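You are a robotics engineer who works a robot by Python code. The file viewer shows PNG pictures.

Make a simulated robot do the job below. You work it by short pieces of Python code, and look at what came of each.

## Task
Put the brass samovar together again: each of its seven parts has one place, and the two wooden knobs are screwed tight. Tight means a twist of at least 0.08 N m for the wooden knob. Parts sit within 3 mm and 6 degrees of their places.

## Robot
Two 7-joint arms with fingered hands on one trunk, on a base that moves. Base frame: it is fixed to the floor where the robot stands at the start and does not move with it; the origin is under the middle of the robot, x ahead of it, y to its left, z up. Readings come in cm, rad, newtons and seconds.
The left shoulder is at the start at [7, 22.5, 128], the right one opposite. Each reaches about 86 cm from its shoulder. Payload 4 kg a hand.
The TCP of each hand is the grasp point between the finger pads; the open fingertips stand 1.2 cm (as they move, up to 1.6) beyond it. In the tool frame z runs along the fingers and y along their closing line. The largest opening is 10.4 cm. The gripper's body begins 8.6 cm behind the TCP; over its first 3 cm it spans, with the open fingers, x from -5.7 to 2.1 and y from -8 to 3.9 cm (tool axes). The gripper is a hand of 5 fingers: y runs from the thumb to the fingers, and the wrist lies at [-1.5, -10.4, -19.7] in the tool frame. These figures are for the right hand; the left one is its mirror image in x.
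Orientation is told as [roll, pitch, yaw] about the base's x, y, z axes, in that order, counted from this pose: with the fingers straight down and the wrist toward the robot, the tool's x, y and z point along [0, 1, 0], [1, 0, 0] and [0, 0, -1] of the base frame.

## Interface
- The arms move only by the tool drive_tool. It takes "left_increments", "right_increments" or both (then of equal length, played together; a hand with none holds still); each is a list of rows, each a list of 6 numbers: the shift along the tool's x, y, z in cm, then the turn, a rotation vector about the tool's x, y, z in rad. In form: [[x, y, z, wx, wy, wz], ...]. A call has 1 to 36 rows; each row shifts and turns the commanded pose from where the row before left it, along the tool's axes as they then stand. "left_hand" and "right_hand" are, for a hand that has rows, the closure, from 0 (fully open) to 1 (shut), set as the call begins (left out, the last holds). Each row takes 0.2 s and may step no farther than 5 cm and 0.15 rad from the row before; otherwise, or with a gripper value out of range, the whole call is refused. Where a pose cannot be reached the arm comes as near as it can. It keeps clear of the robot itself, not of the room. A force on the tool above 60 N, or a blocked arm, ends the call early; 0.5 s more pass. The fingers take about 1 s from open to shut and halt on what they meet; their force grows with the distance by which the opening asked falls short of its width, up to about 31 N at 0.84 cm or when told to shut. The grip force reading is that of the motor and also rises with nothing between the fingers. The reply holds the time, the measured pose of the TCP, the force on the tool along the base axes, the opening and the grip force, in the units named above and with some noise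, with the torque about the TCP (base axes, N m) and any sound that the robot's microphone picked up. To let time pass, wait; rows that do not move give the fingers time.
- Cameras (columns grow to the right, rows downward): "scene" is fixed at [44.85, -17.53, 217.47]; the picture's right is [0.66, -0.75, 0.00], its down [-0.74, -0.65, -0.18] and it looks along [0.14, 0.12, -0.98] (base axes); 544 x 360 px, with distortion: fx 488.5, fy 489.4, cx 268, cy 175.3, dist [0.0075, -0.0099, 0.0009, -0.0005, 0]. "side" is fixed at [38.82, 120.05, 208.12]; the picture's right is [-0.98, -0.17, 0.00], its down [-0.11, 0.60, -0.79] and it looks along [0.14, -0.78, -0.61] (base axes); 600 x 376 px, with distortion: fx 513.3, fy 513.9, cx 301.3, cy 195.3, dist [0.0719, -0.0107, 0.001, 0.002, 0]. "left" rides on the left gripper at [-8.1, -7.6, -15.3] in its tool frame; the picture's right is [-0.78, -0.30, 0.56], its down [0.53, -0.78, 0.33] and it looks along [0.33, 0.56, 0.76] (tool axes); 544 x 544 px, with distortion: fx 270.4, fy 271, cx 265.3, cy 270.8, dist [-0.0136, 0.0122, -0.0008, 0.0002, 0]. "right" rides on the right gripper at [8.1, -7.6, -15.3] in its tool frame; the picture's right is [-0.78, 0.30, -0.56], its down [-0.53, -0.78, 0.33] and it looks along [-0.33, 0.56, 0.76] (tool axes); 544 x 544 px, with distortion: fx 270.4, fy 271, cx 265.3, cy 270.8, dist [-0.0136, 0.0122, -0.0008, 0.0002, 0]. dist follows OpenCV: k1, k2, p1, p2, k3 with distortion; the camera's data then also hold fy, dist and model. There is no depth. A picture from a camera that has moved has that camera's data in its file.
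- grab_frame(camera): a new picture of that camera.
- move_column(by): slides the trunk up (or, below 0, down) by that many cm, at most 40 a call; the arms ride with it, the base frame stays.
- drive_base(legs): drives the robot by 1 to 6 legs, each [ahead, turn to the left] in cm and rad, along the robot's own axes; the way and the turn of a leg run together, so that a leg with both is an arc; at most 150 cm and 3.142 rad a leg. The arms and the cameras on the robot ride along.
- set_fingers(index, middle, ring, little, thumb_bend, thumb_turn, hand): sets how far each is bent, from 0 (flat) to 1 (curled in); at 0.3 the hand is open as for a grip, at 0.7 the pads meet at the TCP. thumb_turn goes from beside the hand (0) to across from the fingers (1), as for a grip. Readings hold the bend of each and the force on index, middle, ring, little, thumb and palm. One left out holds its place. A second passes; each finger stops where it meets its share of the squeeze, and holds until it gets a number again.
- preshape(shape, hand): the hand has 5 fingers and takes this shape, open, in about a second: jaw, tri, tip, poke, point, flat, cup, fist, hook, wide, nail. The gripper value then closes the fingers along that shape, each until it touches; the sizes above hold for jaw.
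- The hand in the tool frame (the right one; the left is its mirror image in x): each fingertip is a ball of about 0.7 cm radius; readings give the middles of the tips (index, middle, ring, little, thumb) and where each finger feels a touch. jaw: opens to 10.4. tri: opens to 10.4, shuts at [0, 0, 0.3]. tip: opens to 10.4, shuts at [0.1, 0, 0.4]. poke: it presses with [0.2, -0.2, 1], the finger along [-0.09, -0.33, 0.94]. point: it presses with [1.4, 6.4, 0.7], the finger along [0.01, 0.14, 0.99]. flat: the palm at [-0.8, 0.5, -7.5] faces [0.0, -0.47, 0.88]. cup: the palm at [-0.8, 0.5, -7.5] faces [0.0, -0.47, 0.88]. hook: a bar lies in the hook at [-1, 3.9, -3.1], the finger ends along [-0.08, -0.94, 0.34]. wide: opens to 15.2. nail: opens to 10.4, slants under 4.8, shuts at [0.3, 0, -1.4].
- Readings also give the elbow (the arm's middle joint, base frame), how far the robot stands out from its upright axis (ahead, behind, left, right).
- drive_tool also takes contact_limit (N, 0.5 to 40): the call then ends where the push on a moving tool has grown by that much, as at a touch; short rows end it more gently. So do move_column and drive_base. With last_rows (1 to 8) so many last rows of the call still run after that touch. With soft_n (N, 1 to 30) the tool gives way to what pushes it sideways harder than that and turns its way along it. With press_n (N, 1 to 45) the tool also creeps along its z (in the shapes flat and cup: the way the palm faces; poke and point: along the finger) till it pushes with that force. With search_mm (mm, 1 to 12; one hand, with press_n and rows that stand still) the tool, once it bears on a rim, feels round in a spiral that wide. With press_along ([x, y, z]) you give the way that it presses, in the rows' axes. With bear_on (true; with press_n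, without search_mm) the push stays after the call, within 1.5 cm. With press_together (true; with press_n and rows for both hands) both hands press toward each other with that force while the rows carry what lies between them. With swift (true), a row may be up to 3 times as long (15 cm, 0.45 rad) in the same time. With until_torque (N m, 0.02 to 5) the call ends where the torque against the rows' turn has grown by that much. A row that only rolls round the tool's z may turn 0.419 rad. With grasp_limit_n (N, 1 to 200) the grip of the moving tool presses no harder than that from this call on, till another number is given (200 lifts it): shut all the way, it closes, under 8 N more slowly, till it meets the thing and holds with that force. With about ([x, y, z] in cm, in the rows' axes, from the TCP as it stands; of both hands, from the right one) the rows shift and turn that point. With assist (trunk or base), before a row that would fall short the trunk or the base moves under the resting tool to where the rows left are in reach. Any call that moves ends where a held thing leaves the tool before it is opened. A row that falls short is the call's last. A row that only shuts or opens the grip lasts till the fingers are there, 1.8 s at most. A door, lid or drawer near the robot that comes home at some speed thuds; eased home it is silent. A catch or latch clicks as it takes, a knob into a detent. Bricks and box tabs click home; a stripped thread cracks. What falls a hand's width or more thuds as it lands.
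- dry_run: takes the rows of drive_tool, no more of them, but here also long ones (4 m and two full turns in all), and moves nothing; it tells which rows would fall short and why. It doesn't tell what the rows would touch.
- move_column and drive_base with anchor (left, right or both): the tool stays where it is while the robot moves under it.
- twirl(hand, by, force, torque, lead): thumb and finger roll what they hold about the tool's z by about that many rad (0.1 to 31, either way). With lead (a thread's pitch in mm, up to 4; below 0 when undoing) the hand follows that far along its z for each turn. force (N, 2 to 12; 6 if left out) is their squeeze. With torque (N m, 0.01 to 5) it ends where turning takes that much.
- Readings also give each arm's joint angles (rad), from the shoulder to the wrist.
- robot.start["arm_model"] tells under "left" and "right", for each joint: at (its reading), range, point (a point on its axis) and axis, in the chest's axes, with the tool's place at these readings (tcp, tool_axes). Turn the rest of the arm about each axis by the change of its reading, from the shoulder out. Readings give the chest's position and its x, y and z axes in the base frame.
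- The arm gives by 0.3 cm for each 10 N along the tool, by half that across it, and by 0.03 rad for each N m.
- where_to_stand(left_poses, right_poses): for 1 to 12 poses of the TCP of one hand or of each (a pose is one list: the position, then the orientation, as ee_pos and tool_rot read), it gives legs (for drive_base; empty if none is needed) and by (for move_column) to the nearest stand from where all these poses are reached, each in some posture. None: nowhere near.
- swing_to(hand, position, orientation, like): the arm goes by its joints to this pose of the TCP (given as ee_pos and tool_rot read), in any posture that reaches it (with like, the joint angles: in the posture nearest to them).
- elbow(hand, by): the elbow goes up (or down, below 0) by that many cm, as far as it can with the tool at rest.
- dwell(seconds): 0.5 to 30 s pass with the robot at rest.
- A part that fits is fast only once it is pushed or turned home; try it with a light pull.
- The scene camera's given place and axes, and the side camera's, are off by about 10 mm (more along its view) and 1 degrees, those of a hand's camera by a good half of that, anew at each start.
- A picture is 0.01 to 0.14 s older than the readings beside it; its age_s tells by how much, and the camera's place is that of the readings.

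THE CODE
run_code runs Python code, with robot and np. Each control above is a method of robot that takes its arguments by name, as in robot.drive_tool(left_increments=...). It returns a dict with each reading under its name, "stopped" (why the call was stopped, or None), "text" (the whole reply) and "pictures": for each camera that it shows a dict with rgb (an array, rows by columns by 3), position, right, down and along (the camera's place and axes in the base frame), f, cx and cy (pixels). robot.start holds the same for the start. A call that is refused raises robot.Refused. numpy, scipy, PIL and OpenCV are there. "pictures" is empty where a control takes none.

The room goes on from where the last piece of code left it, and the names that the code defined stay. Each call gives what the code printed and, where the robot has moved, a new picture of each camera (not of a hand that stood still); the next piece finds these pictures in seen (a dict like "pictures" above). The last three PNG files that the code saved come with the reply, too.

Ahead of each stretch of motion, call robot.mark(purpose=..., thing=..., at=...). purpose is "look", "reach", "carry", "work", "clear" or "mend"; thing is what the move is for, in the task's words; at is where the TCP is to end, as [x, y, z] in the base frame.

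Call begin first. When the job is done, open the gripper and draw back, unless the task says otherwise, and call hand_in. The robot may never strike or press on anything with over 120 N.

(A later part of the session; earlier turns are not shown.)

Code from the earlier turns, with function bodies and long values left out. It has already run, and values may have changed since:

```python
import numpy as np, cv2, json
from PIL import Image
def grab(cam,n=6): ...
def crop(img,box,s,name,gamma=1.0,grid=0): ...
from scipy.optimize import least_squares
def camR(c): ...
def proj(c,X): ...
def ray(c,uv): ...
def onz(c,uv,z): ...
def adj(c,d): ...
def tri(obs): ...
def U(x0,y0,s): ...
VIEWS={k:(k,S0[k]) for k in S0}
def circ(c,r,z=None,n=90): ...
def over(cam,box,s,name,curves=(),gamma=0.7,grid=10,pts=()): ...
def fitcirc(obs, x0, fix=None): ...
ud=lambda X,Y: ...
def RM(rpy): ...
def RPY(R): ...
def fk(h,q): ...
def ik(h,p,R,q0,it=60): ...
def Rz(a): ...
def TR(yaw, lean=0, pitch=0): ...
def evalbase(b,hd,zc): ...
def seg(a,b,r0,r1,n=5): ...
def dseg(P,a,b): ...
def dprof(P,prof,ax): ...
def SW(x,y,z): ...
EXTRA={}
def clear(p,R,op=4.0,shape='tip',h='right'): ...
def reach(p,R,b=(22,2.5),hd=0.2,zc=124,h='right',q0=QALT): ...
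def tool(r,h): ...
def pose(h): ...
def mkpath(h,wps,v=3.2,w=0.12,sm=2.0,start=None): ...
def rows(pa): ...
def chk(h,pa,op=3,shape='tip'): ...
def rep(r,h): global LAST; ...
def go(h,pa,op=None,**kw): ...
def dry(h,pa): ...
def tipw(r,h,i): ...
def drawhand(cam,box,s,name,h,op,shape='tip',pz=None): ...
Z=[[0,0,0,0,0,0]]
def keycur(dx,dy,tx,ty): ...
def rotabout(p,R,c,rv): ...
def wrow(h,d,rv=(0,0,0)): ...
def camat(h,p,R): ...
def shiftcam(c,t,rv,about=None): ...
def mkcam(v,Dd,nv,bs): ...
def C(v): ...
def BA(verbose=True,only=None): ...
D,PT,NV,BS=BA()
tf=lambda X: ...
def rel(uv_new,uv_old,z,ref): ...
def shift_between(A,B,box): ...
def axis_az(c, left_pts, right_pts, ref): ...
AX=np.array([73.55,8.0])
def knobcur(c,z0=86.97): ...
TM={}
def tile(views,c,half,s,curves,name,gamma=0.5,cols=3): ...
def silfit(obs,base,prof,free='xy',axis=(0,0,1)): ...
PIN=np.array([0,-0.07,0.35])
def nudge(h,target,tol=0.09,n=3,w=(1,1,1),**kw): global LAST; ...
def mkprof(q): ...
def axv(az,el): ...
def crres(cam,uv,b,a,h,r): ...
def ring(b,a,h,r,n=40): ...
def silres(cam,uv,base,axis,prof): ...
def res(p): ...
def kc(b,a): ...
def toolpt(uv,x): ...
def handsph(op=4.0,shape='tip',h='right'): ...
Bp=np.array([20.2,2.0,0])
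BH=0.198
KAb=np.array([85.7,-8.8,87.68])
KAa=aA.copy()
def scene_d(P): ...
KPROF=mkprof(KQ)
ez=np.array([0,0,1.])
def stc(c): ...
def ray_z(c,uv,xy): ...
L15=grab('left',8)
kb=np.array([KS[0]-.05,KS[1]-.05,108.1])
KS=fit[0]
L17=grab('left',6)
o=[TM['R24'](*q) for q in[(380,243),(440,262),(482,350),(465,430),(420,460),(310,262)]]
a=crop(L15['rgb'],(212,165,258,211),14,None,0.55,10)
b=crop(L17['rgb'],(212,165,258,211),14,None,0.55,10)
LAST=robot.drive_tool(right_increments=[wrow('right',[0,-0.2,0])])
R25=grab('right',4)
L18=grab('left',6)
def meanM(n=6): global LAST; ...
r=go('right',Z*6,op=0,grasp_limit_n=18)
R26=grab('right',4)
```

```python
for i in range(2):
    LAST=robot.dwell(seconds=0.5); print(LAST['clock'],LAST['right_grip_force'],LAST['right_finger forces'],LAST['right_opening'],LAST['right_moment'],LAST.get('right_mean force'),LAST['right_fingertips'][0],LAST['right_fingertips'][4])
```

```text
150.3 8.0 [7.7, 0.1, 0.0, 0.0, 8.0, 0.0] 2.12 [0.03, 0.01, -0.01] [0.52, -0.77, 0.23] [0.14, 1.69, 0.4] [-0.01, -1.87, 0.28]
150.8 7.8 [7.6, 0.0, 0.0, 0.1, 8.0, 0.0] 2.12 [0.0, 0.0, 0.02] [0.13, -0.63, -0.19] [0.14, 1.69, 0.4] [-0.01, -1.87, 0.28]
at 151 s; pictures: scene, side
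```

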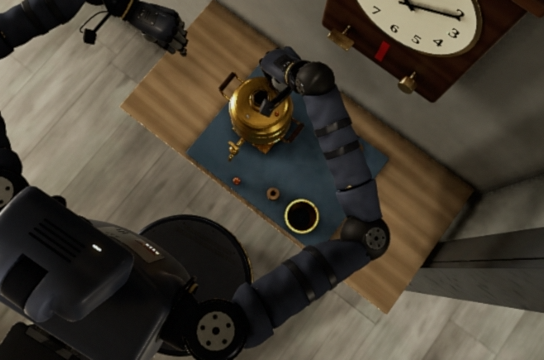

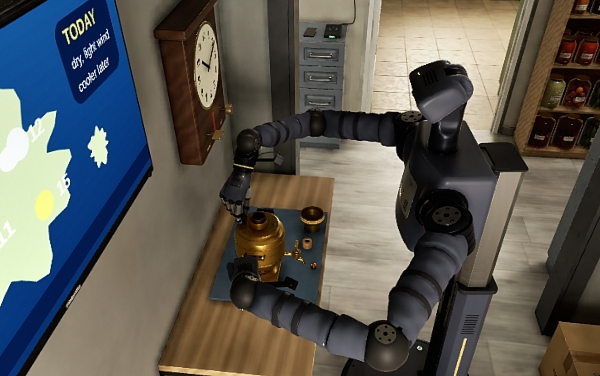

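```python
r=go('right',[[0,0,0,0,0,0.03]]*13,until_torque=0.12,about=[0.05,-0.08,0])
for i in range(2):
    LAST=robot.dwell(seconds=0.5); print(LAST['clock'],LAST['right_grip_force'],LAST['right_finger forces'],LAST['right_opening'],LAST['right_moment'],LAST.get('right_mean force'),LAST['right_fingertips'][0],LAST['right_fingertips'][4])
R27=grab('right',4); VIEWS['R27']=('right',R27)
tile(['R27'],kb+[0,0,1.5],4,700,kc(KS,ez),'a.png',gamma=0.55,cols=1)
```

```text
t 155.6 stopped stopped in row 13 (right hand): the torque grew by the amount asked; the commanded pose is now the measured one
right pos [78.47, 8.33, 110.06] rot [-0.1  0.  57.7] F [0.3, -1.9, 0.8] M [-0.02, 0.0, 0.14] open 1.96 grip 18.1 ff [16.3, 0.0, 0.0, 0.0, 16.9, 0.0]
   q [1.368, 0.581, -1.244, 1.669, 1.267, -1.169, 0.248] elbow [62.37, -29.2, 122.99] tips [[0.08, 1.57, 0.38], [-0.77, -0.25, -5.93], [-2.51, -0.39, -6.57], [-3.7, -0.5, -7.07], [-0.17, -1.8, 0.28]]
   right_touch [[0.13, 1.22, 0.36], None, None, None, [-0.17, -1.33, 0.31]]
   right joints allow a turn about the tool's z of [3.142, -1.92]
   stopped in row 13 (right hand) the torque grew by the amount asked; the commanded pose is now the measured one
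156.1 17.8 [16.1, 0.1, 0.0, 0.0, 17.0, 0.0] 1.96 [0.0, 0.0, 0.14] [1.0, -1.94, 1.18] [0.08, 1.57, 0.38] [-0.17, -1.8, 0.28]
156.6 18.2 [15.5, 0.1, 0.1, 0.1, 16.5, 0.0] 1.92 [0.05, -0.06, 0.14] [1.13, -1.86, 0.55] [-0.04, 1.65, 0.43] [0.07, -1.74, 0.24]
at 157 s; pictures: scene, right, side, a.png
```

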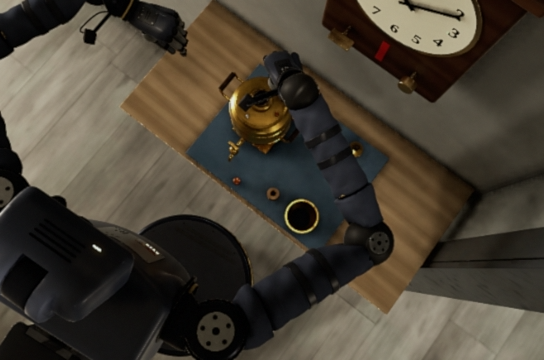

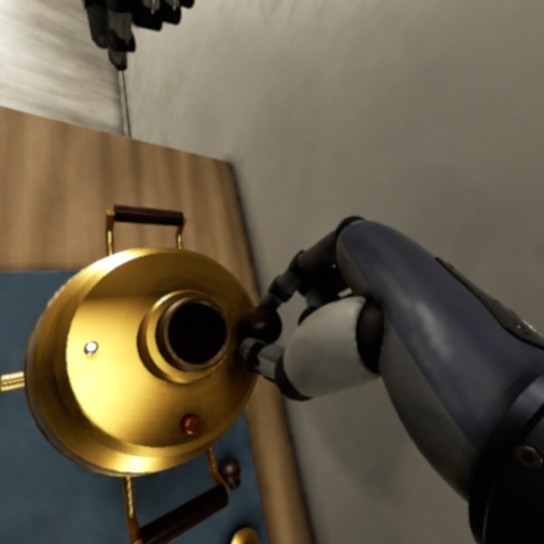

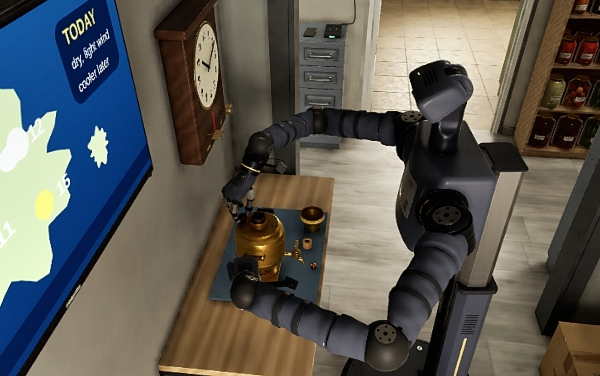

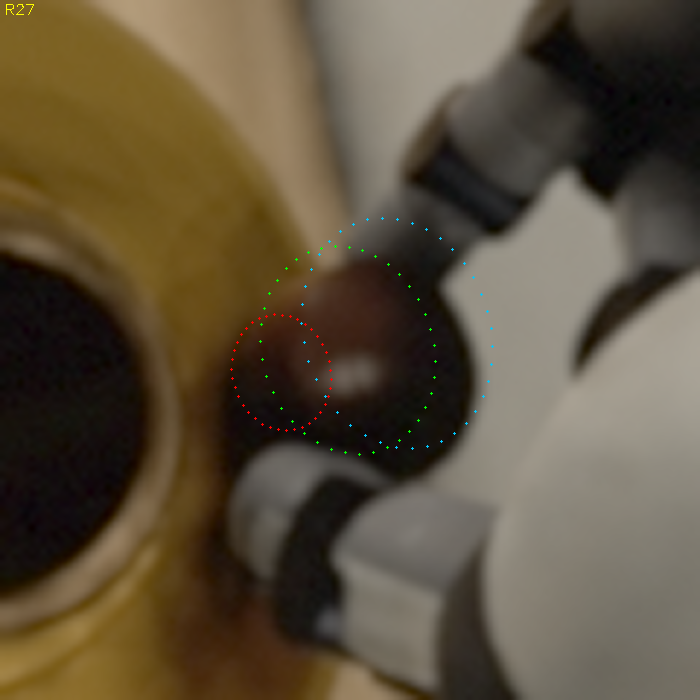

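```python
EXTRA.pop('knobA',None)
SBk=np.array([78.4,8.25,107.9]); EXTRA['knobB']=lambda P:dprof(P,[(0,107.9),(0.7,107.9),(0.7,109.2),(1.25,109.45),(1.28,110.5),(0,110.95)],SBk[:2])
hc=KAb+2.05*KAa
def rch(p,R): return reach(np.array(p),R,Bp[:2],BH,128.3)
for loc,yw in[((78,-15),90),((80,-9),90),((79,-19),100),((78,-12),110),((80,-12),100),((76,-13),110),((78,-22),90),((77,-10),120)]:
    out=[]
    for ln in(14,-20,-55):
        R=TR(yw,ln); p=np.r_[loc,88.3]-R@PIN; c=clear(p,R,3.3,'tip'); out.append(min(c.items(),key=lambda x:x[1] if x[0]!='table' else x[1]+1))
    print(loc,yw,out,c['table'],rch(p,R))
SFk=np.array([68.75,7.8,107.9])
for yw in(70,90,100,110):
    R=TR(yw,16); p=SFk+[0,0,2.2]-R@PIN; c=clear(p,R,3.3,'tip'); print(yw,c['body'],c['knobB'],c['clock'],rch(p,R))
```

```text
(78, -15) 90 [('cap', 1.4), ('table', 0.6), ('crown', 1.0)] 0.6 ([0.56, 1.18, -1.25, 1.85, -0.56, -0.18, 0.49], 0.0, 0.66, [45.0, -46.0, 116.0])
(80, -9) 90 [('table', 0.6), ('table', 0.6), ('crown', -4.5)] 0.6 ([0.71, 1.03, -1.36, 1.81, -0.27, -0.29, 0.22], 0.0, 0.71, [49.0, -43.0, 114.0])
(79, -19) 100 [('cap', 0.8), ('table', 0.6), ('table', 0.6)] 0.6 ([0.56, 1.24, -1.21, 1.69, -0.05, 0.2, -0.06], 0.0, 0.82, [45.0, -47.0, 118.0])
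(78, -12) 110 [('table', 0.6), ('table', 0.6), ('table', 0.6)] 0.6 ([0.81, 1.15, -1.48, 1.69, -0.15, 0.23, 0.01], 0.0, 0.82, [48.0, -45.0, 118.0])
(80, -12) 100 [('table', 0.6), ('table', 0.6), ('crown', 1.1)] 0.6 ([0.72, 1.11, -1.36, 1.72, -0.21, 0.03, 0.12], 0.0, 0.79, [48.0, -45.0, 116.0])
(76, -13) 110 [('table', 0.6), ('table', 0.6), ('crown', 0.5)] 0.6 ([0.72, 1.2, -1.41, 1.75, -0.15, 0.22, -0.02], 0.0, 0.76, [46.0, -46.0, 118.0])
(78, -22) 90 [('table', 0.6), ('table', 0.6), ('table', 0.6)] 0.6 ([0.09, 1.22, -0.7, 1.78, -0.72, 0.06, 0.56], 0.0, 0.73, [40.0, -48.0, 116.0])
(77, -10) 120 [('table', 0.6), ('table', 0.6), ('table', 0.6)] 0.6 ([0.87, 1.11, -1.52, 1.63, -0.31, 0.4, 0.1], 0.0, 0.88, [49.0, -44.0, 118.0])
70 1.1 2.8 9.1 ([1.31, 0.68, -1.21, 1.81, 1.63, -1.14, 0.12], 0.0, 0.71, [61.0, -33.0, 122.0])
90 1.1 3.1 5.0 ([1.3, 0.58, -1.17, 1.62, 1.83, -1.32, -0.31], 0.0, 0.69, [62.0, -29.0, 121.0])
100 1.2 3.5 3.2 ([1.33, 0.52, -1.18, 1.52, 1.9, -1.41, -0.5], 0.0, 0.6, [63.0, -28.0, 122.0])
110 1.4 3.7 1.9 ([1.36, 0.47, -1.22, 1.42, 1.98, -1.5, -0.68], 0.0, 0.51, [63.0, -26.0, 123.0])
at 157 s; pictures: none, as the robot has not moved
```

```python
out=[]
for x in(74,77,80,83):
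  for y in(-10,-14,-18,-22):
    for yw in(30,45,60,75,90):
        loc=(x,y); cm=9; ok=True
        for ln in(14,-25,-52):
            R=TR(yw,ln); p=np.r_[loc,88.3]-R@PIN; c=clear(p,R,3.3,'tip'); c.pop('table'); cm=min(cm,min(c.values()))
        if cm<1.2: continue
        q=rch(p,R)
        out.append((q[0][5],loc,yw,cm,q))
for o in sorted(out,key=lambda o:o[0])[:14]: print(o[1:])
```

```text
((74, -10), 30, 2.6, ([0.51, 0.58, -1.18, 1.9, -0.37, -1.61, 0.48], 0.0, 0.4, [49.0, -32.0, 104.0]))
((74, -14), 30, 2.7, ([0.5, 0.71, -1.19, 1.95, -0.33, -1.56, 0.52], 0.0, 0.45, [48.0, -36.0, 106.0]))
((77, -10), 30, 2.3, ([0.62, 0.59, -1.24, 1.81, -0.28, -1.56, 0.52], 0.0, 0.44, [52.0, -32.0, 105.0]))
((77, -14), 30, 3.5, ([0.6, 0.71, -1.24, 1.87, -0.26, -1.51, 0.54], 0.0, 0.5, [51.0, -35.0, 107.0]))
((77, -18), 30, 2.2, ([0.59, 0.82, -1.24, 1.91, -0.24, -1.45, 0.58], 0.0, 0.56, [50.0, -38.0, 109.0]))
((74, -10), 45, 3.5, ([0.51, 0.74, -1.24, 2.0, -0.35, -1.36, 0.43], 0.0, 0.52, [48.0, -37.0, 106.0]))
((77, -10), 45, 3.1, ([0.59, 0.73, -1.27, 1.92, -0.29, -1.31, 0.44], 0.0, 0.6, [50.0, -36.0, 107.0]))
((74, -14), 45, 1.3, ([0.51, 0.87, -1.25, 2.04, -0.33, -1.3, 0.49], 0.0, 0.48, [48.0, -40.0, 109.0]))
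((80, -10), 45, 1.4, ([0.66, 0.72, -1.28, 1.83, -0.24, -1.25, 0.44], 0.0, 0.68, [52.0, -35.0, 108.0]))
((77, -14), 45, 2.2, ([0.58, 0.85, -1.27, 1.96, -0.28, -1.24, 0.49], 0.0, 0.56, [49.0, -39.0, 109.0]))
((83, -10), 45, 1.5, ([0.72, 0.7, -1.29, 1.74, -0.19, -1.19, 0.44], 0.0, 0.78, [53.0, -35.0, 109.0]))
((74, -10), 60, 1.9, ([0.54, 0.9, -1.29, 2.05, -0.33, -1.07, 0.4], 0.0, 0.47, [48.0, -40.0, 110.0]))
((77, -10), 60, 2.4, ([0.6, 0.88, -1.3, 1.97, -0.28, -1.01, 0.38], 0.0, 0.54, [49.0, -40.0, 110.0]))
((80, -10), 60, 1.6, ([0.66, 0.86, -1.3, 1.88, -0.23, -0.95, 0.37], 0.0, 0.63, [50.0, -39.0, 110.0]))
at 157 s; pictures: none, as the robot has not moved
```

```python
EXTRA['stand']=lambda P:dprof(P,[(0,86.6),(1.6,86.6),(1.6,89.5),(0,89.5)],[61.42,-6.9])
EXTRA['vent']=lambda P:dprof(P,[(0,86.6),(1.1,86.6),(1.1,88.7),(0,88.7)],[57.6,2.8])
LOC=np.array([77.3,-13.5]); YW=36
for ln in(14,-10,-35,-50,-55):
    R=TR(YW,ln); p=np.r_[LOC,88.3]-R@PIN; c=clear(p,R,3.3,'tip'); print(ln,c,(p+R@np.array([8.4,-8.3,-16.2])).round(1))
RA=TR(24,14); gA=hc+[0,0,0.08]-RA@PIN
p,R=pose('right')
robot.mark(purpose='clear',thing='wooden knob',at=[79,5,114])
pa=mkpath('right',[(p+[0,0,2.8],R,1.4),([80,0,113.5],TR(45,4),2.8),([83.5,-8.5,106],TR(28,12),3.0),(gA+[0,-0.3,3.4],RA,2.8)]); pa=[pa[0]]+pa
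chk('right',pa,3.6,'tip'); dry('right',pa)
```

```text
14 {'body': 12.8, 'handle': 10.2, 'tap': 21.6, 'wall': 13.5, 'clock': 20.4, 'door': 17.3, 'table': 0.6, 'crown': 7.9, 'cap': 2.6, 'key': 20.0, 'knobB': 21.8, 'stand': 13.6, 'vent': 23.2} [ 68.2 -15.  106.4]
-10 {'body': 9.7, 'handle': 7.3, 'tap': 14.5, 'wall': 15.2, 'clock': 23.4, 'door': 24.1, 'table': 0.6, 'crown': 6.6, 'cap': 4.2, 'key': 13.3, 'knobB': 19.6, 'stand': 11.9, 'vent': 17.3} [ 64.1  -9.3 103.1]
-35 {'body': 7.0, 'handle': 5.8, 'tap': 9.1, 'wall': 17.2, 'clock': 28.0, 'door': 30.3, 'table': 0.6, 'crown': 5.4, 'cap': 4.2, 'key': 9.3, 'knobB': 18.6, 'stand': 5.6, 'vent': 9.3} [61.  -5.1 97. ]
-50 {'body': 6.0, 'handle': 5.6, 'tap': 8.3, 'wall': 17.3, 'clock': 29.2, 'door': 30.4, 'table': 0.6, 'crown': 3.7, 'cap': 4.2, 'key': 9.8, 'knobB': 18.3, 'stand': 1.6, 'vent': 5.1} [60.  -3.7 92.5]
-55 {'body': 5.9, 'handle': 5.8, 'tap': 8.2, 'wall': 17.3, 'clock': 29.7, 'door': 30.4, 'table': 0.6, 'crown': 3.3, 'cap': 4.2, 'key': 9.0, 'knobB': 18.1, 'stand': 0.7, 'vent': 4.1} [59.8 -3.5 90.9]
17 rows; clearance {'body': 0.7, 'handle': 4.6, 'tap': 16.1, 'wall': 6.3, 'clock': 4.6, 'door': 23.9, 'table': 4.1, 'crown': 16.1, 'cap': 5.2, 'key': 15.3, 'knobB': 0.5, 'stand': 18.6, 'vent': 25.6}
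every row is in reach
right fingertips at the last pose, as now bent (base frame): [[86.3, -6.6, 91.8], [85.6, -9.5, 97.7], [86.2, -11.2, 97.8], [86.6, -12.4, 98.0], [83.2, -8.0, 91.9]]
at 157 s; pictures: scene, side
```

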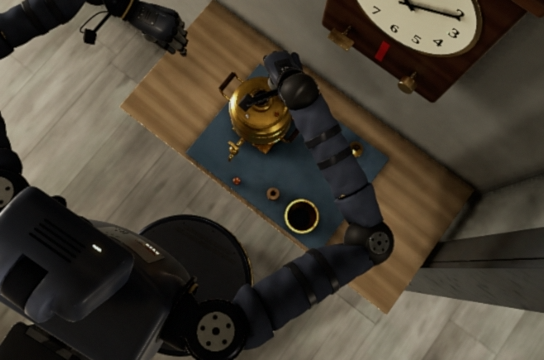

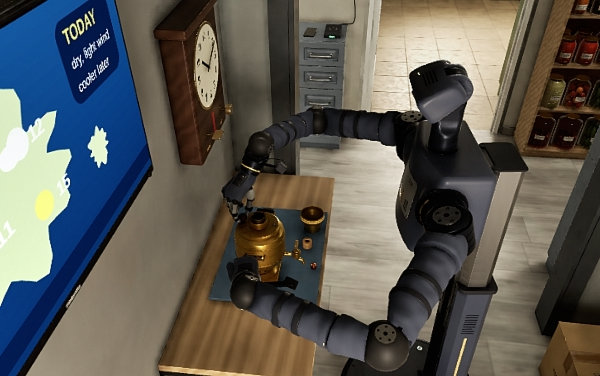

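```python
pa=[pa[0]]+pa
r=go('right',pa,op=3.5)
robot.mark(purpose='mend',thing='wooden knob',at=gA.round(1).tolist())
R28=grab('right',8); VIEWS['R28']=('right',R28); L19=grab('left',8); VIEWS['L19']=('left',L19); NV['L19']=NV['L7']
tile(['R28'],KAb+1.5*KAa,3.0,700,kc(KAb,KAa),'a.png',cols=1,gamma=0.5)
tile(['L19'],np.r_[AX,108.4],7,800,[],'b.png',gamma=0.7,cols=1)
```

```text
t 161.5 stopped None
right pos [85.09, -7.32, 92.01] rot [13.8 -0.3 24.1] F [0.4, 0.3, -1.0] M [0.03, 0.01, 0.02] open 3.59 grip 0.1 ff [0.1, 0.0, 0.0, 0.0, 0.1, 0.0]
   q [0.983, 0.852, -1.229, 1.497, 1.133, -0.745, 0.499] elbow [55.46, -38.11, 115.8] tips [[0.07, 2.34, 0.39], [-0.84, -0.32, -4.79], [-2.5, -0.65, -5.56], [-3.6, -0.92, -6.16], [0.04, -2.54, 0.28]]
   right joints allow a turn about the tool's z of [2.443, -1.571]
at 161 s; pictures: scene, right, side, a.png, b.png
```

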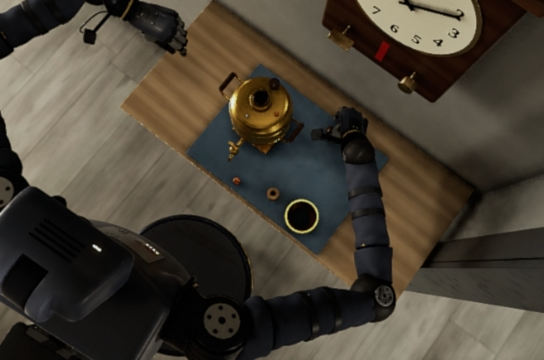

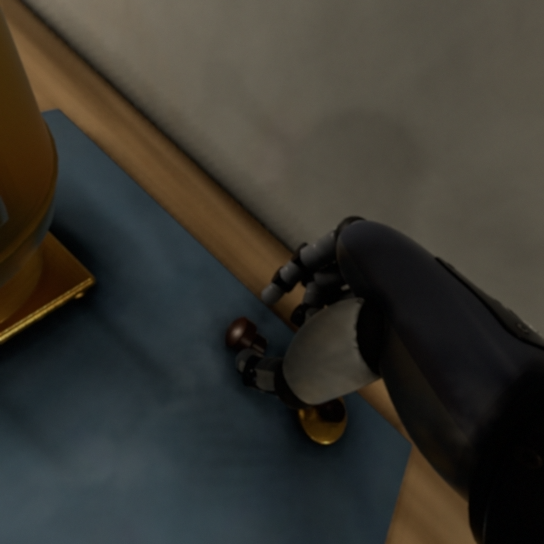

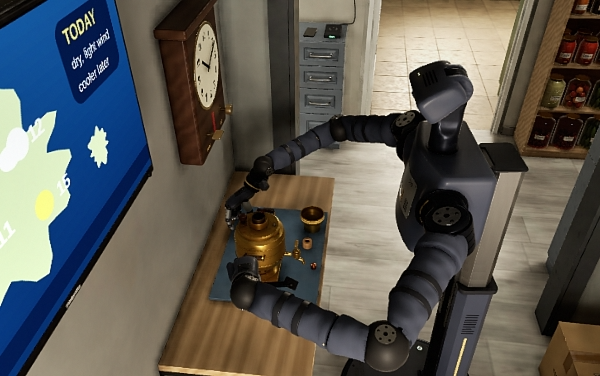

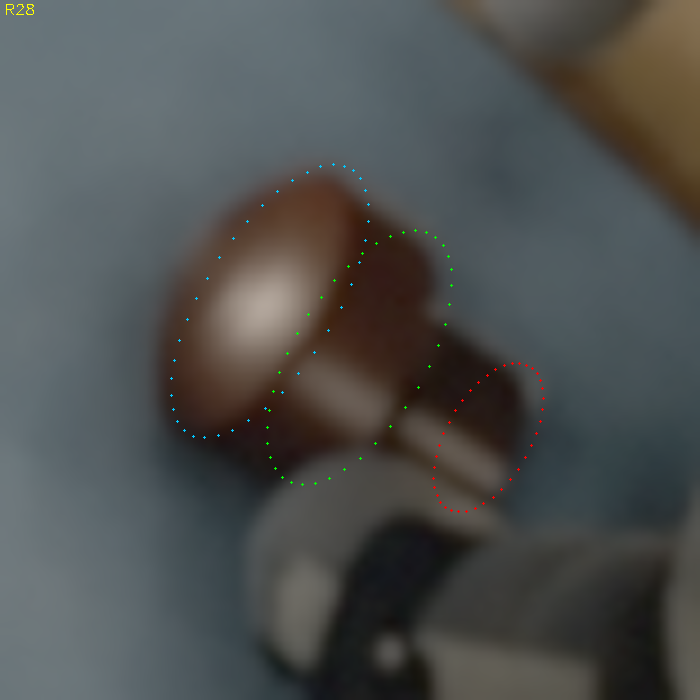

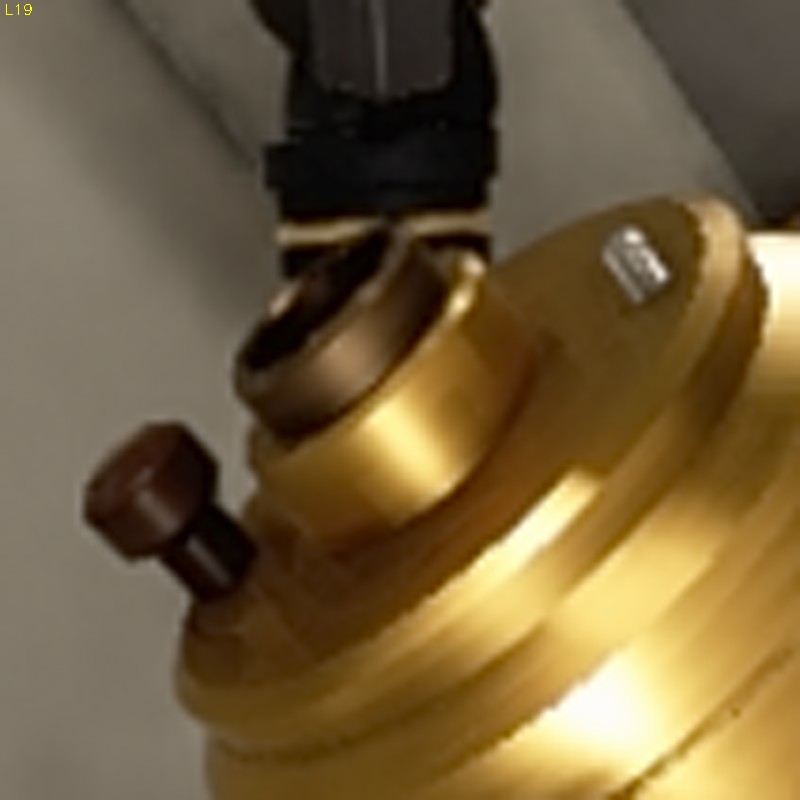

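```python
def lyingfit(obs,b0,az0,el=np.radians(18.7),z=None):
    def res(p):
        b=np.r_[p[:2],b0[2] if z is None else z]
        return np.concatenate([silres(c,uv,b,axv(p[2],el),KPROF)+0.04 for c,uv in obs])
    s=least_squares(res,[b0[0],b0[1],az0],x_scale=0.1,diff_step=1e-5)
    return np.r_[s.x[:2],b0[2] if z is None else z],axv(s.x[2],el),np.degrees(s.x[2]),s.fun.round(2)
u=TM['R28']; o=[u(*q) for q in[(158,395),(175,310),(240,215),(320,172),(365,195),(415,235),(436,290),(470,335),(515,368),(528,430),(505,485),(215,460)]]
KAb,KAa,az,rs_=lyingfit([(C('R28'),o)],KAb,np.radians(114)); print(KAb,az,rs_)
hc=KAb+2.05*KAa; RA=TR(az-90,14); PIN=np.array([0.02,-0.1,0.35]); gA=hc+[0,0,0.06]-RA@PIN; print(hc,gA,clear(gA,RA,3.5))
r=go('right',mkpath('right',[(gA,RA,1.0)]),contact_limit=3)
nudge('right',gA,0.1,2)
r=go('right',Z,op=2.9,grasp_limit_n=3)
R29=grab('right',8); VIEWS['R29']=('right',R29)
pw=[tipw(LAST,'right',i) for i in(0,4)]; print(np.round(pw,2),np.mean(pw,0),hc)
tile(['R29'],hc,3.5,800,kc(KAb,KAa)+[np.array(pw)],'a.png',cols=1,gamma=0.5)
```

```text
[85.62910165 -8.76292865 87.68      ] 115.05638546835276 [ 0.07  0.02  0.01  0.01  0.02  0.01 -0.01  0.06  0.01  0.01  0.08  0.05]
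[84.80673802 -7.00388579 88.33725663] [84.94140548 -7.05581869 88.7320217 ] {'body': 5.8, 'handle': 2.2, 'tap': 17.5, 'wall': 6.2, 'clock': 16.9, 'door': 24.9, 'table': 0.7, 'crown': 14.3, 'cap': 2.5, 'key': 16.6, 'knobB': 12.4, 'stand': 18.1, 'vent': 24.3}
t 163.5 stopped None
right pos [84.77, -7.19, 88.86] rot [14.3  0.1 25.2] F [0.6, 0.8, -0.6] M [0.0, -0.03, 0.0] open 3.59 grip 0.1 ff [0.1, 0.1, 0.1, 0.0, 0.0, 0.0]
   q [0.937, 0.822, -1.237, 1.433, 1.152, -0.686, 0.436] elbow [55.27, -37.23, 114.65] tips [[0.07, 2.34, 0.39], [-0.84, -0.32, -4.79], [-2.5, -0.65, -5.56], [-3.6, -0.92, -6.16], [0.04, -2.54, 0.28]]
   right joints allow a turn about the tool's z of [2.443, -1.396]
  err [ 0.17  0.13 -0.13]
  err [ 0.04 -0.01  0.15]
  err [ 0.07 -0.02 -0.1 ]
t 165.7 stopped None
right pos [84.87, -7.07, 88.83] rot [14.3  0.1 25.2] F [-0.2, 0.1, 0.0] M [0.02, 0.02, 0.0] open 2.84 grip 0.1 ff [0.0, 0.0, 0.1, 0.0, 0.0, 0.0]
   q [0.939, 0.815, -1.237, 1.426, 1.152, -0.688, 0.436] elbow [55.48, -37.0, 114.64] tips [[-0.04, 2.16, 0.38], [-0.84, -0.32, -4.79], [-2.48, -0.69, -5.47], [-3.6, -0.92, -6.16], [0.01, -2.16, 0.29]]
   left_mean force [0.1, -0.05, -0.19]
   right_mean force [0.27, 0.03, -0.27]
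   right joints allow a turn about the tool's z of [2.443, -1.396]
[[86.8  -6.1  88.45]
 [82.88 -7.91 88.55]] [84.84065315 -7.00827372 88.50170344] [84.80673802 -7.00388579 88.33725663]
at 166 s; pictures: scene, right, side, a.png
```

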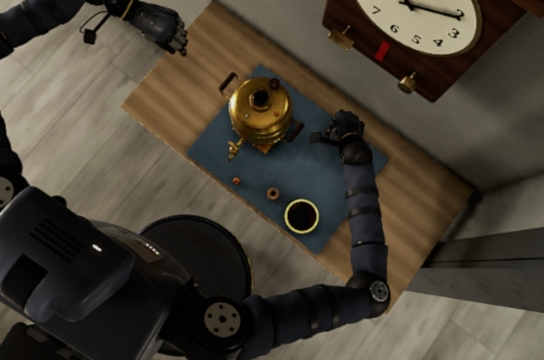

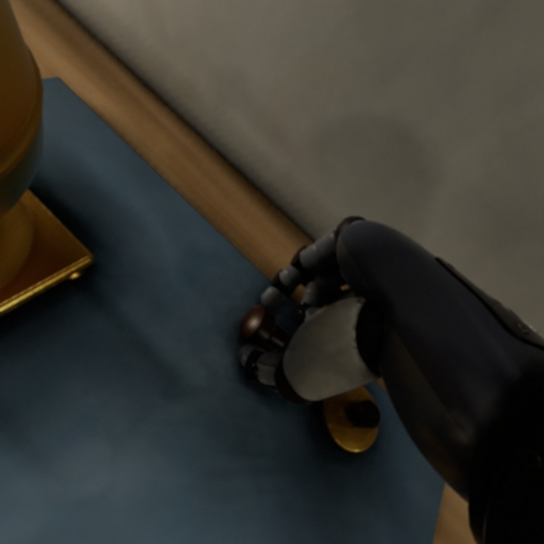

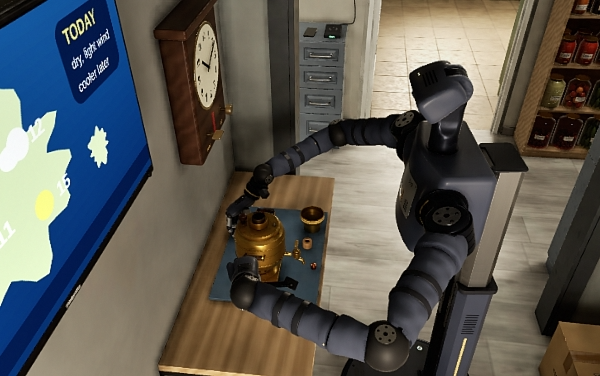

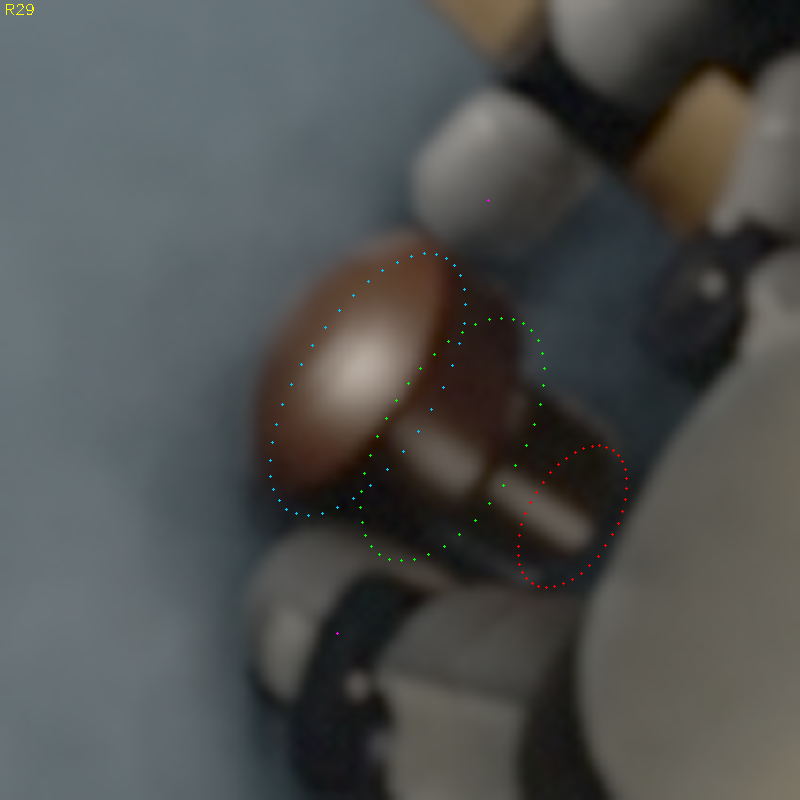

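```python
r=go('right',[wrow('right',[0,0.03,-0.08])]+Z*4,op=0,grasp_limit_n=3)
R30=grab('right',8); VIEWS['R30']=('right',R30); stKA=LAST
pw=[tipw(LAST,'right',i) for i in(0,4)]; print(np.round(pw,2),np.mean(pw,0),hc)
tile(['R30'],hc,3.5,800,kc(KAb,KAa)+[np.array(pw)],'a.png',cols=1,gamma=0.5)
```

```text
t 167.4 stopped None
right pos [84.86, -7.06, 88.83] rot [14.3  0.1 25.2] F [-1.3, 0.1, -0.3] M [-0.03, -0.02, -0.01] open 2.03 grip 3.4 ff [2.7, 0.0, 0.1, 0.0, 2.8, 0.0]
   q [0.939, 0.815, -1.237, 1.426, 1.152, -0.688, 0.436] elbow [55.48, -37.0, 114.64] tips [[0.01, 1.63, 0.36], [-0.81, -0.43, -5.36], [-2.45, -0.6, -5.97], [-3.68, -0.7, -6.64], [-0.02, -2.08, 0.31]]
   left_mean force [0.26, 0.25, 0.36]
   right_mean force [0.03, 0.13, 0.2]
   right_touch [[-0.02, 1.23, 0.28], None, None, None, [0.06, -1.3, 0.35]]
   right joints allow a turn about the tool's z of [2.443, -1.396]
[[86.29 -6.28 88.48]
 [82.95 -7.89 88.53]] [84.62287242 -7.08513501 88.50440248] [84.80673802 -7.00388579 88.33725663]
at 167 s; pictures: scene, right, side, a.png
```

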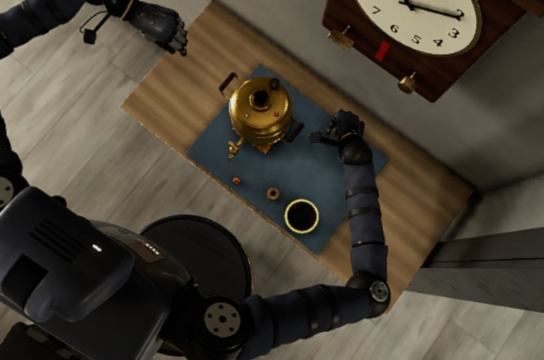

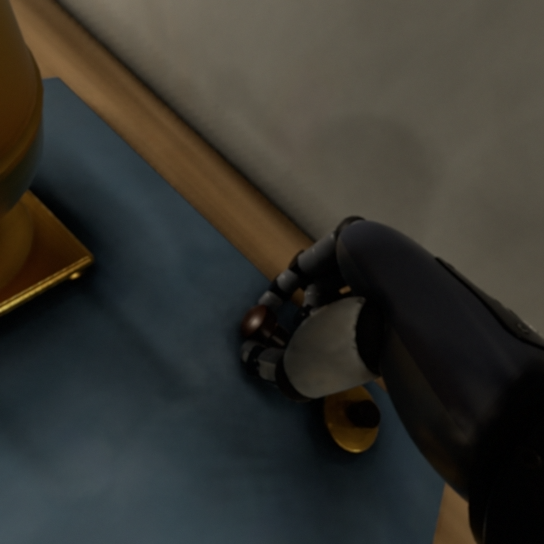

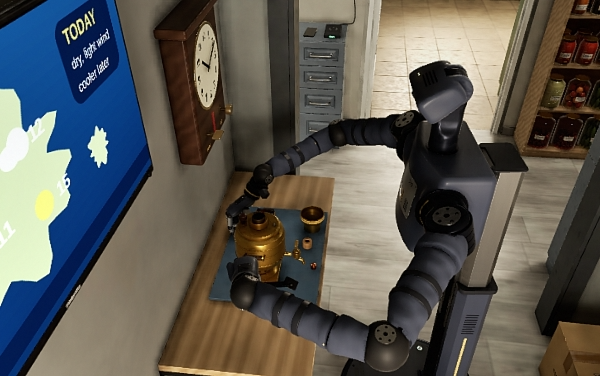

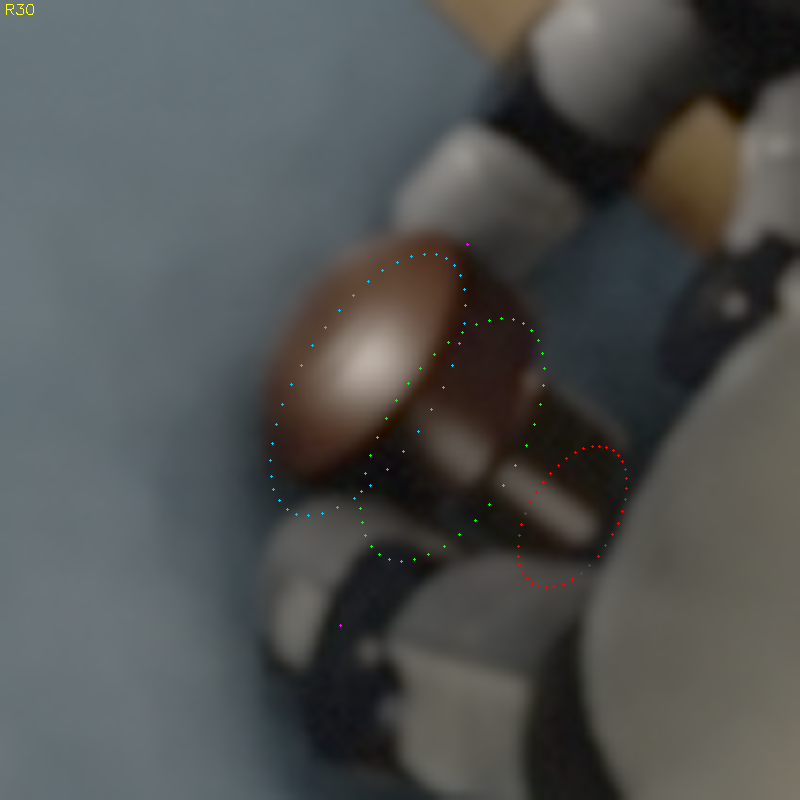

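```python
p,R=pose('right')
LOC=np.array([77.3,-11.3]); YW=33
R2_=Rz(np.radians(YW-25.2))@R
e=np.r_[LOC,88.5]-R2_@PIN; e[2]=p[2]
for ln in(-35,-53):
    Rr=TR(YW,ln); print(clear(np.r_[LOC,88.34]-Rr@PIN,Rr,3.3))
pa=mkpath('right',[(p+[0,0,0.9],R,0.6),(e+[0,0,0.9],R2_,1.6),(e+[0,0,0.0],R2_,0.5)],sm=2); chk('right',pa,2.2)
r=go('right',pa)
R31=grab('right',6); VIEWS['R31']=('right',R31)
pG,RG=tool(stKA,'right'); p,R=pose('right')
b2=R@RG.T@(KAb-pG)+p; a2=R@RG.T@KAa; print(b2,a2)
tile(['R31'],b2+2*a2,3.5,700,kc(b2,a2),'a.png',cols=1,gamma=0.5)
```

```text
{'body': 4.9, 'handle': 3.5, 'tap': 6.0, 'wall': 16.8, 'clock': 27.9, 'door': 32.7, 'table': 0.7, 'crown': 6.4, 'cap': 5.3, 'key': 6.3, 'knobB': 16.8, 'stand': 6.4, 'vent': 7.9}
{'body': 3.6, 'handle': 3.8, 'tap': 5.2, 'wall': 16.9, 'clock': 29.4, 'door': 32.7, 'table': 0.7, 'crown': 5.5, 'cap': 5.3, 'key': 6.2, 'knobB': 16.3, 'stand': 3.4, 'vent': 2.5}
11 rows; clearance {'body': 5.9, 'handle': 2.4, 'tap': 17.6, 'wall': 6.3, 'clock': 16.4, 'door': 19.7, 'table': 0.8, 'crown': 8.1, 'cap': 1.9, 'key': 16.7, 'knobB': 12.5, 'stand': 12.6, 'vent': 21.8}
t 169.9 stopped None
right pos [77.46, -11.21, 88.82] rot [14.3  0.2 32.8] F [0.9, -1.2, 0.6] M [-0.02, -0.02, -0.03] open 2.03 grip 2.8 ff [2.9, 0.0, 0.0, 0.1, 2.8, 0.0]
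   q [0.853, 1.042, -1.258, 1.681, 1.246, -0.618, 0.309] elbow [50.45, -43.16, 116.62] tips [[0.01, 1.63, 0.36], [-0.81, -0.43, -5.36], [-2.45, -0.6, -5.97], [-3.68, -0.7, -6.64], [0.03, -1.91, 0.31]]
   right_touch [[-0.03, 1.24, 0.22], None, None, None, [-0.02, -1.28, 0.41]]
   right joints allow a turn about the tool's z of [2.967, -2.793]
[ 78.44841224 -12.79712059  87.67192647] [-0.51183152  0.79739879  0.3196618 ]
at 170 s; pictures: scene, right, side, a.png
```

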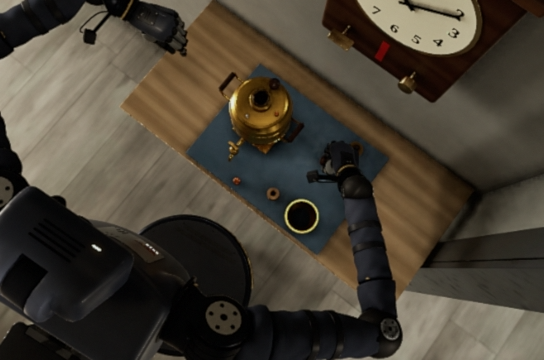

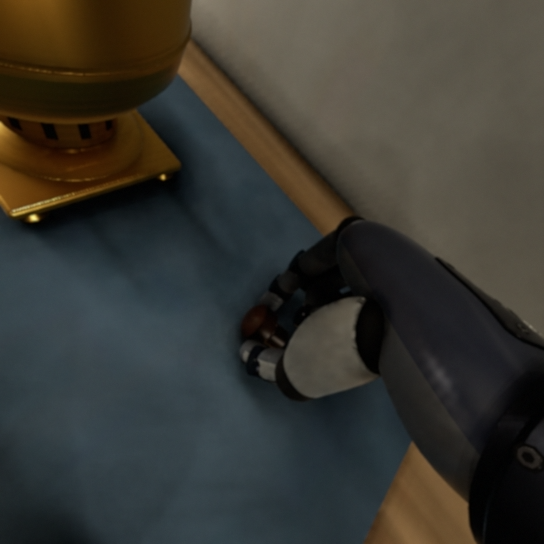

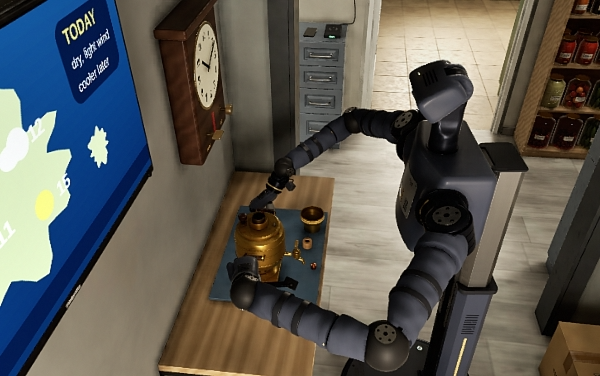

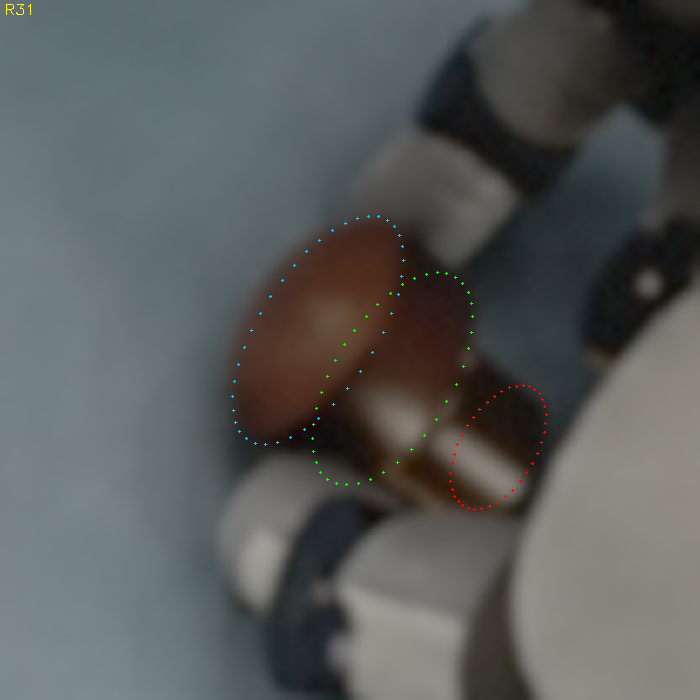

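```python
hc=b2+2.05*a2; YW=np.degrees(np.arctan2(a2[1],a2[0]))-90; print(hc,YW)
p,R=pose('right')
wp=[]
for ln in np.linspace(14,-53,8)[1:]:
    Rr=TR(YW,ln); wp.append((hc+[0,0,0.1]-Rr@PIN,Rr))
pa=mkpath('right',wp,w=0.1,sm=2); pa=[pa[0]]*2+pa; chk('right',pa,3.6); dry('right',pa)
r=go('right',pa,op=3.6)
R32=grab('right',8); VIEWS['R32']=('right',R32); sc5=grab('scene',8); VIEWS['sc5']=('scene',sc5)
pw=[tipw(LAST,'right',i) for i in(0,4)]; print(np.round(pw,2),np.mean(pw,0),hc)
tile(['R32','sc5'],hc,3.5,700,kc(b2,a2)+[np.array(pw)],'a.png',cols=2,gamma=0.5)
```

```text
[ 77.39915762 -11.16245307  88.32723315] 32.69545069738936
16 rows; clearance {'body': 3.4, 'handle': 3.2, 'tap': 4.9, 'wall': 13.4, 'clock': 20.6, 'door': 19.9, 'table': 0.7, 'crown': 5.7, 'cap': 2.6, 'key': 5.9, 'knobB': 16.1, 'stand': 3.7, 'vent': 2.5}
every row is in reach
right fingertips at the last pose, as now bent (base frame): [[79.0, -10.2, 88.5], [75.0, -7.9, 92.5], [75.1, -8.4, 94.3], [75.2, -8.7, 95.6], [75.9, -12.1, 88.5]]
t 174.2 stopped None
right pos [77.47, -10.83, 88.74] rot [-52.7   0.1  32.4] F [-0.1, -0.6, -0.6] M [-0.01, 0.01, 0.01] open 3.52 grip 0.0 ff [0.0, 0.0, 0.0, 0.0, 0.0, 0.0]
   q [0.831, 0.674, -1.515, 1.841, -0.161, -1.553, 0.675] elbow [54.91, -33.42, 110.01] tips [[0.03, 2.43, 0.37], [-0.92, -0.38, -4.8], [-2.52, -0.76, -5.49], [-3.53, -0.8, -6.19], [0.01, -2.59, 0.31]]
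   right joints allow a turn about the tool's z of [2.094, -4.014]
[[ 79.67  -9.76  88.49]
 [ 75.41 -12.42  88.55]] [ 77.54047155 -11.09099635  88.51793095] [ 77.39915762 -11.16245307  88.32723315]
at 174 s; pictures: scene, right, side, a.png
```

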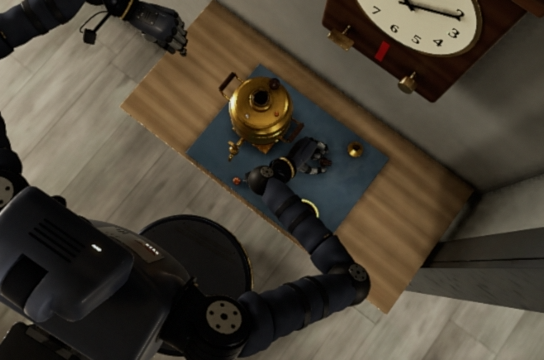

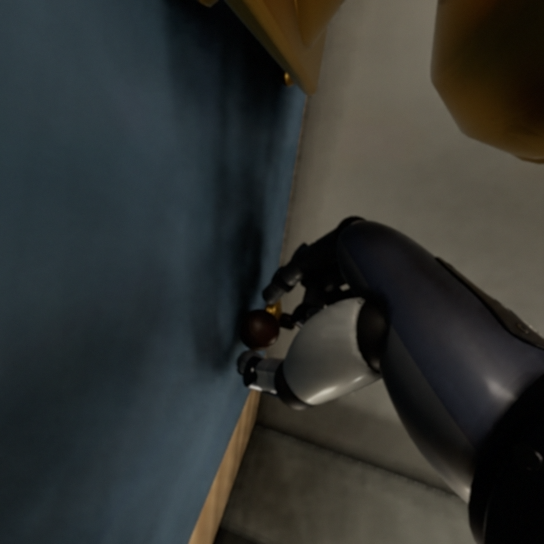

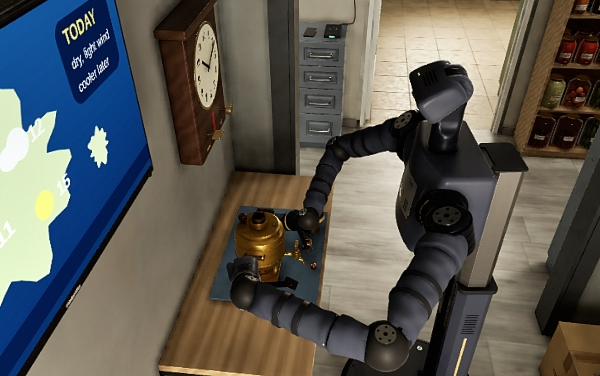

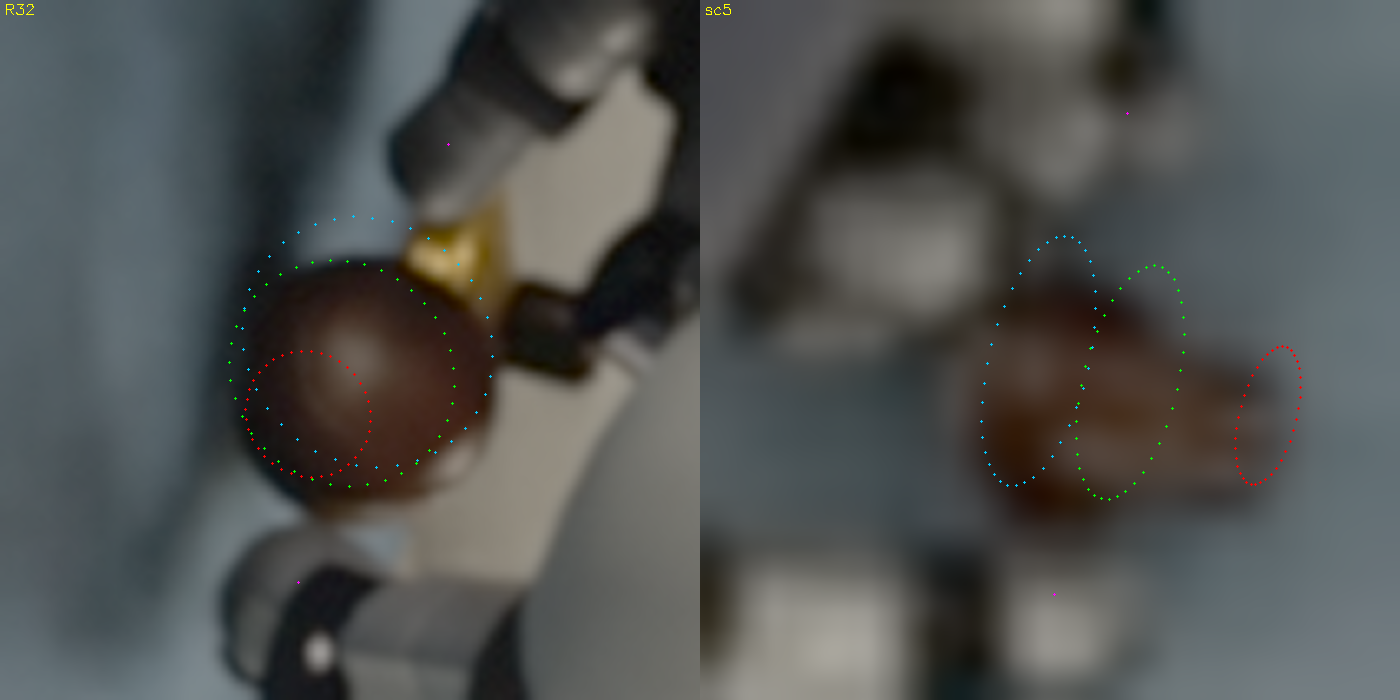

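```python
u=TM['R32']; o=[u(*q) for q in[(235,370),(262,295),(340,258),(420,272),(480,335),(495,390),(470,465),(420,500),(345,514),(275,485),(242,430)]]
def rollpose(b0,a0,da,dz=0):
    ap=b0-2.15*a0; Q=Rz(da); return ap+Q@(b0-ap)+[0,0,dz],Q@a0
s=least_squares(lambda p:silres(C('R32'),o,*rollpose(b2,a2,p[0],p[1]),KPROF)+0.03,[0.05,0.0],x_scale=0.1,diff_step=1e-3); print(s.x,s.fun.round(2))
b3,a3=rollpose(b2,a2,*s.x); hc=b3+2.05*a3; YW=np.degrees(np.arctan2(a3[1],a3[0]))-90; print(hc,YW)
PIN=np.array([0.0,-0.15,0.35])
Rr=TR(YW,-53); g=hc-Rr@PIN; print(clear(g,Rr,3.3))
r=go('right',mkpath('right',[(g,Rr,0.4)],w=0.05,sm=1.5))
nudge('right',g,0.1,2)
r=go('right',Z,op=2.9,grasp_limit_n=3)
R33=grab('right',8); VIEWS['R33']=('right',R33); sc6=grab('scene',8); VIEWS['sc6']=('scene',sc6)
pw=[tipw(LAST,'right',i) for i in(0,4)]; print(np.round(pw,2),np.mean(pw,0),hc)
tile(['R33','sc6'],hc,3.5,700,kc(b3,a3)+[np.array(pw)],'a.png',cols=2,gamma=0.5)
```

```text
[0.08368736 0.12704734] [-0.02  0.08 -0.05 -0.05 -0.02 -0.01  0.07 -0.02 -0.02 -0.04 -0.04]
[ 77.12673279 -11.35386614  88.45428049] 37.49038334644591
{'body': 3.9, 'handle': 4.3, 'tap': 6.5, 'wall': 17.3, 'clock': 29.5, 'door': 32.5, 'table': 0.8, 'crown': 4.7, 'cap': 5.6, 'key': 7.6, 'knobB': 16.4, 'stand': 2.5, 'vent': 3.0}
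t 175.3 stopped None
right pos [77.0, -11.17, 88.58] rot [-53.3   0.1  37.7] F [-0.6, 0.0, 0.1] M [-0.01, -0.02, 0.0] open 3.52 grip 0.2 ff [0.0, 0.0, 0.0, 0.0, 0.0, 0.1]
   q [0.843, 0.726, -1.566, 1.887, -0.19, -1.48, 0.672] elbow [54.59, -34.94, 110.92] tips [[0.03, 2.43, 0.37], [-0.92, -0.38, -4.8], [-2.52, -0.76, -5.49], [-3.53, -0.8, -6.19], [0.01, -2.59, 0.31]]
   right joints allow a turn about the tool's z of [2.269, -4.014]
  err [0.08 0.13 0.08]
  err [ 0.11 -0.02 -0.06]
  err [-0.22 -0.11  0.06]
t 177.1 stopped None
right pos [77.3, -10.93, 88.61] rot [-53.2   0.1  37.7] F [-0.5, 0.5, -0.3] M [0.0, 0.0, 0.02] open 2.93 grip 0.1 ff [0.1, 0.1, 0.0, 0.0, 0.0, 0.0]
   q [0.845, 0.721, -1.562, 1.883, -0.187, -1.482, 0.668] elbow [54.69, -34.53, 110.93] tips [[0.0, 1.84, 0.27], [-0.92, -0.38, -4.8], [-2.5, -0.7, -5.63], [-3.53, -0.8, -6.19], [0.08, -2.16, 0.27]]
   left_mean force [0.0, 0.1, -0.06]
   right_mean force [0.22, 0.23, -0.02]
   right joints allow a turn about the tool's z of [2.269, -4.014]
[[ 78.89  -9.98  88.44]
 [ 75.69 -12.38  88.39]] [ 77.290716   -11.18025748  88.41664799] [ 77.12673279 -11.35386614  88.45428049]
at 177 s; pictures: scene, right, side, a.png
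```

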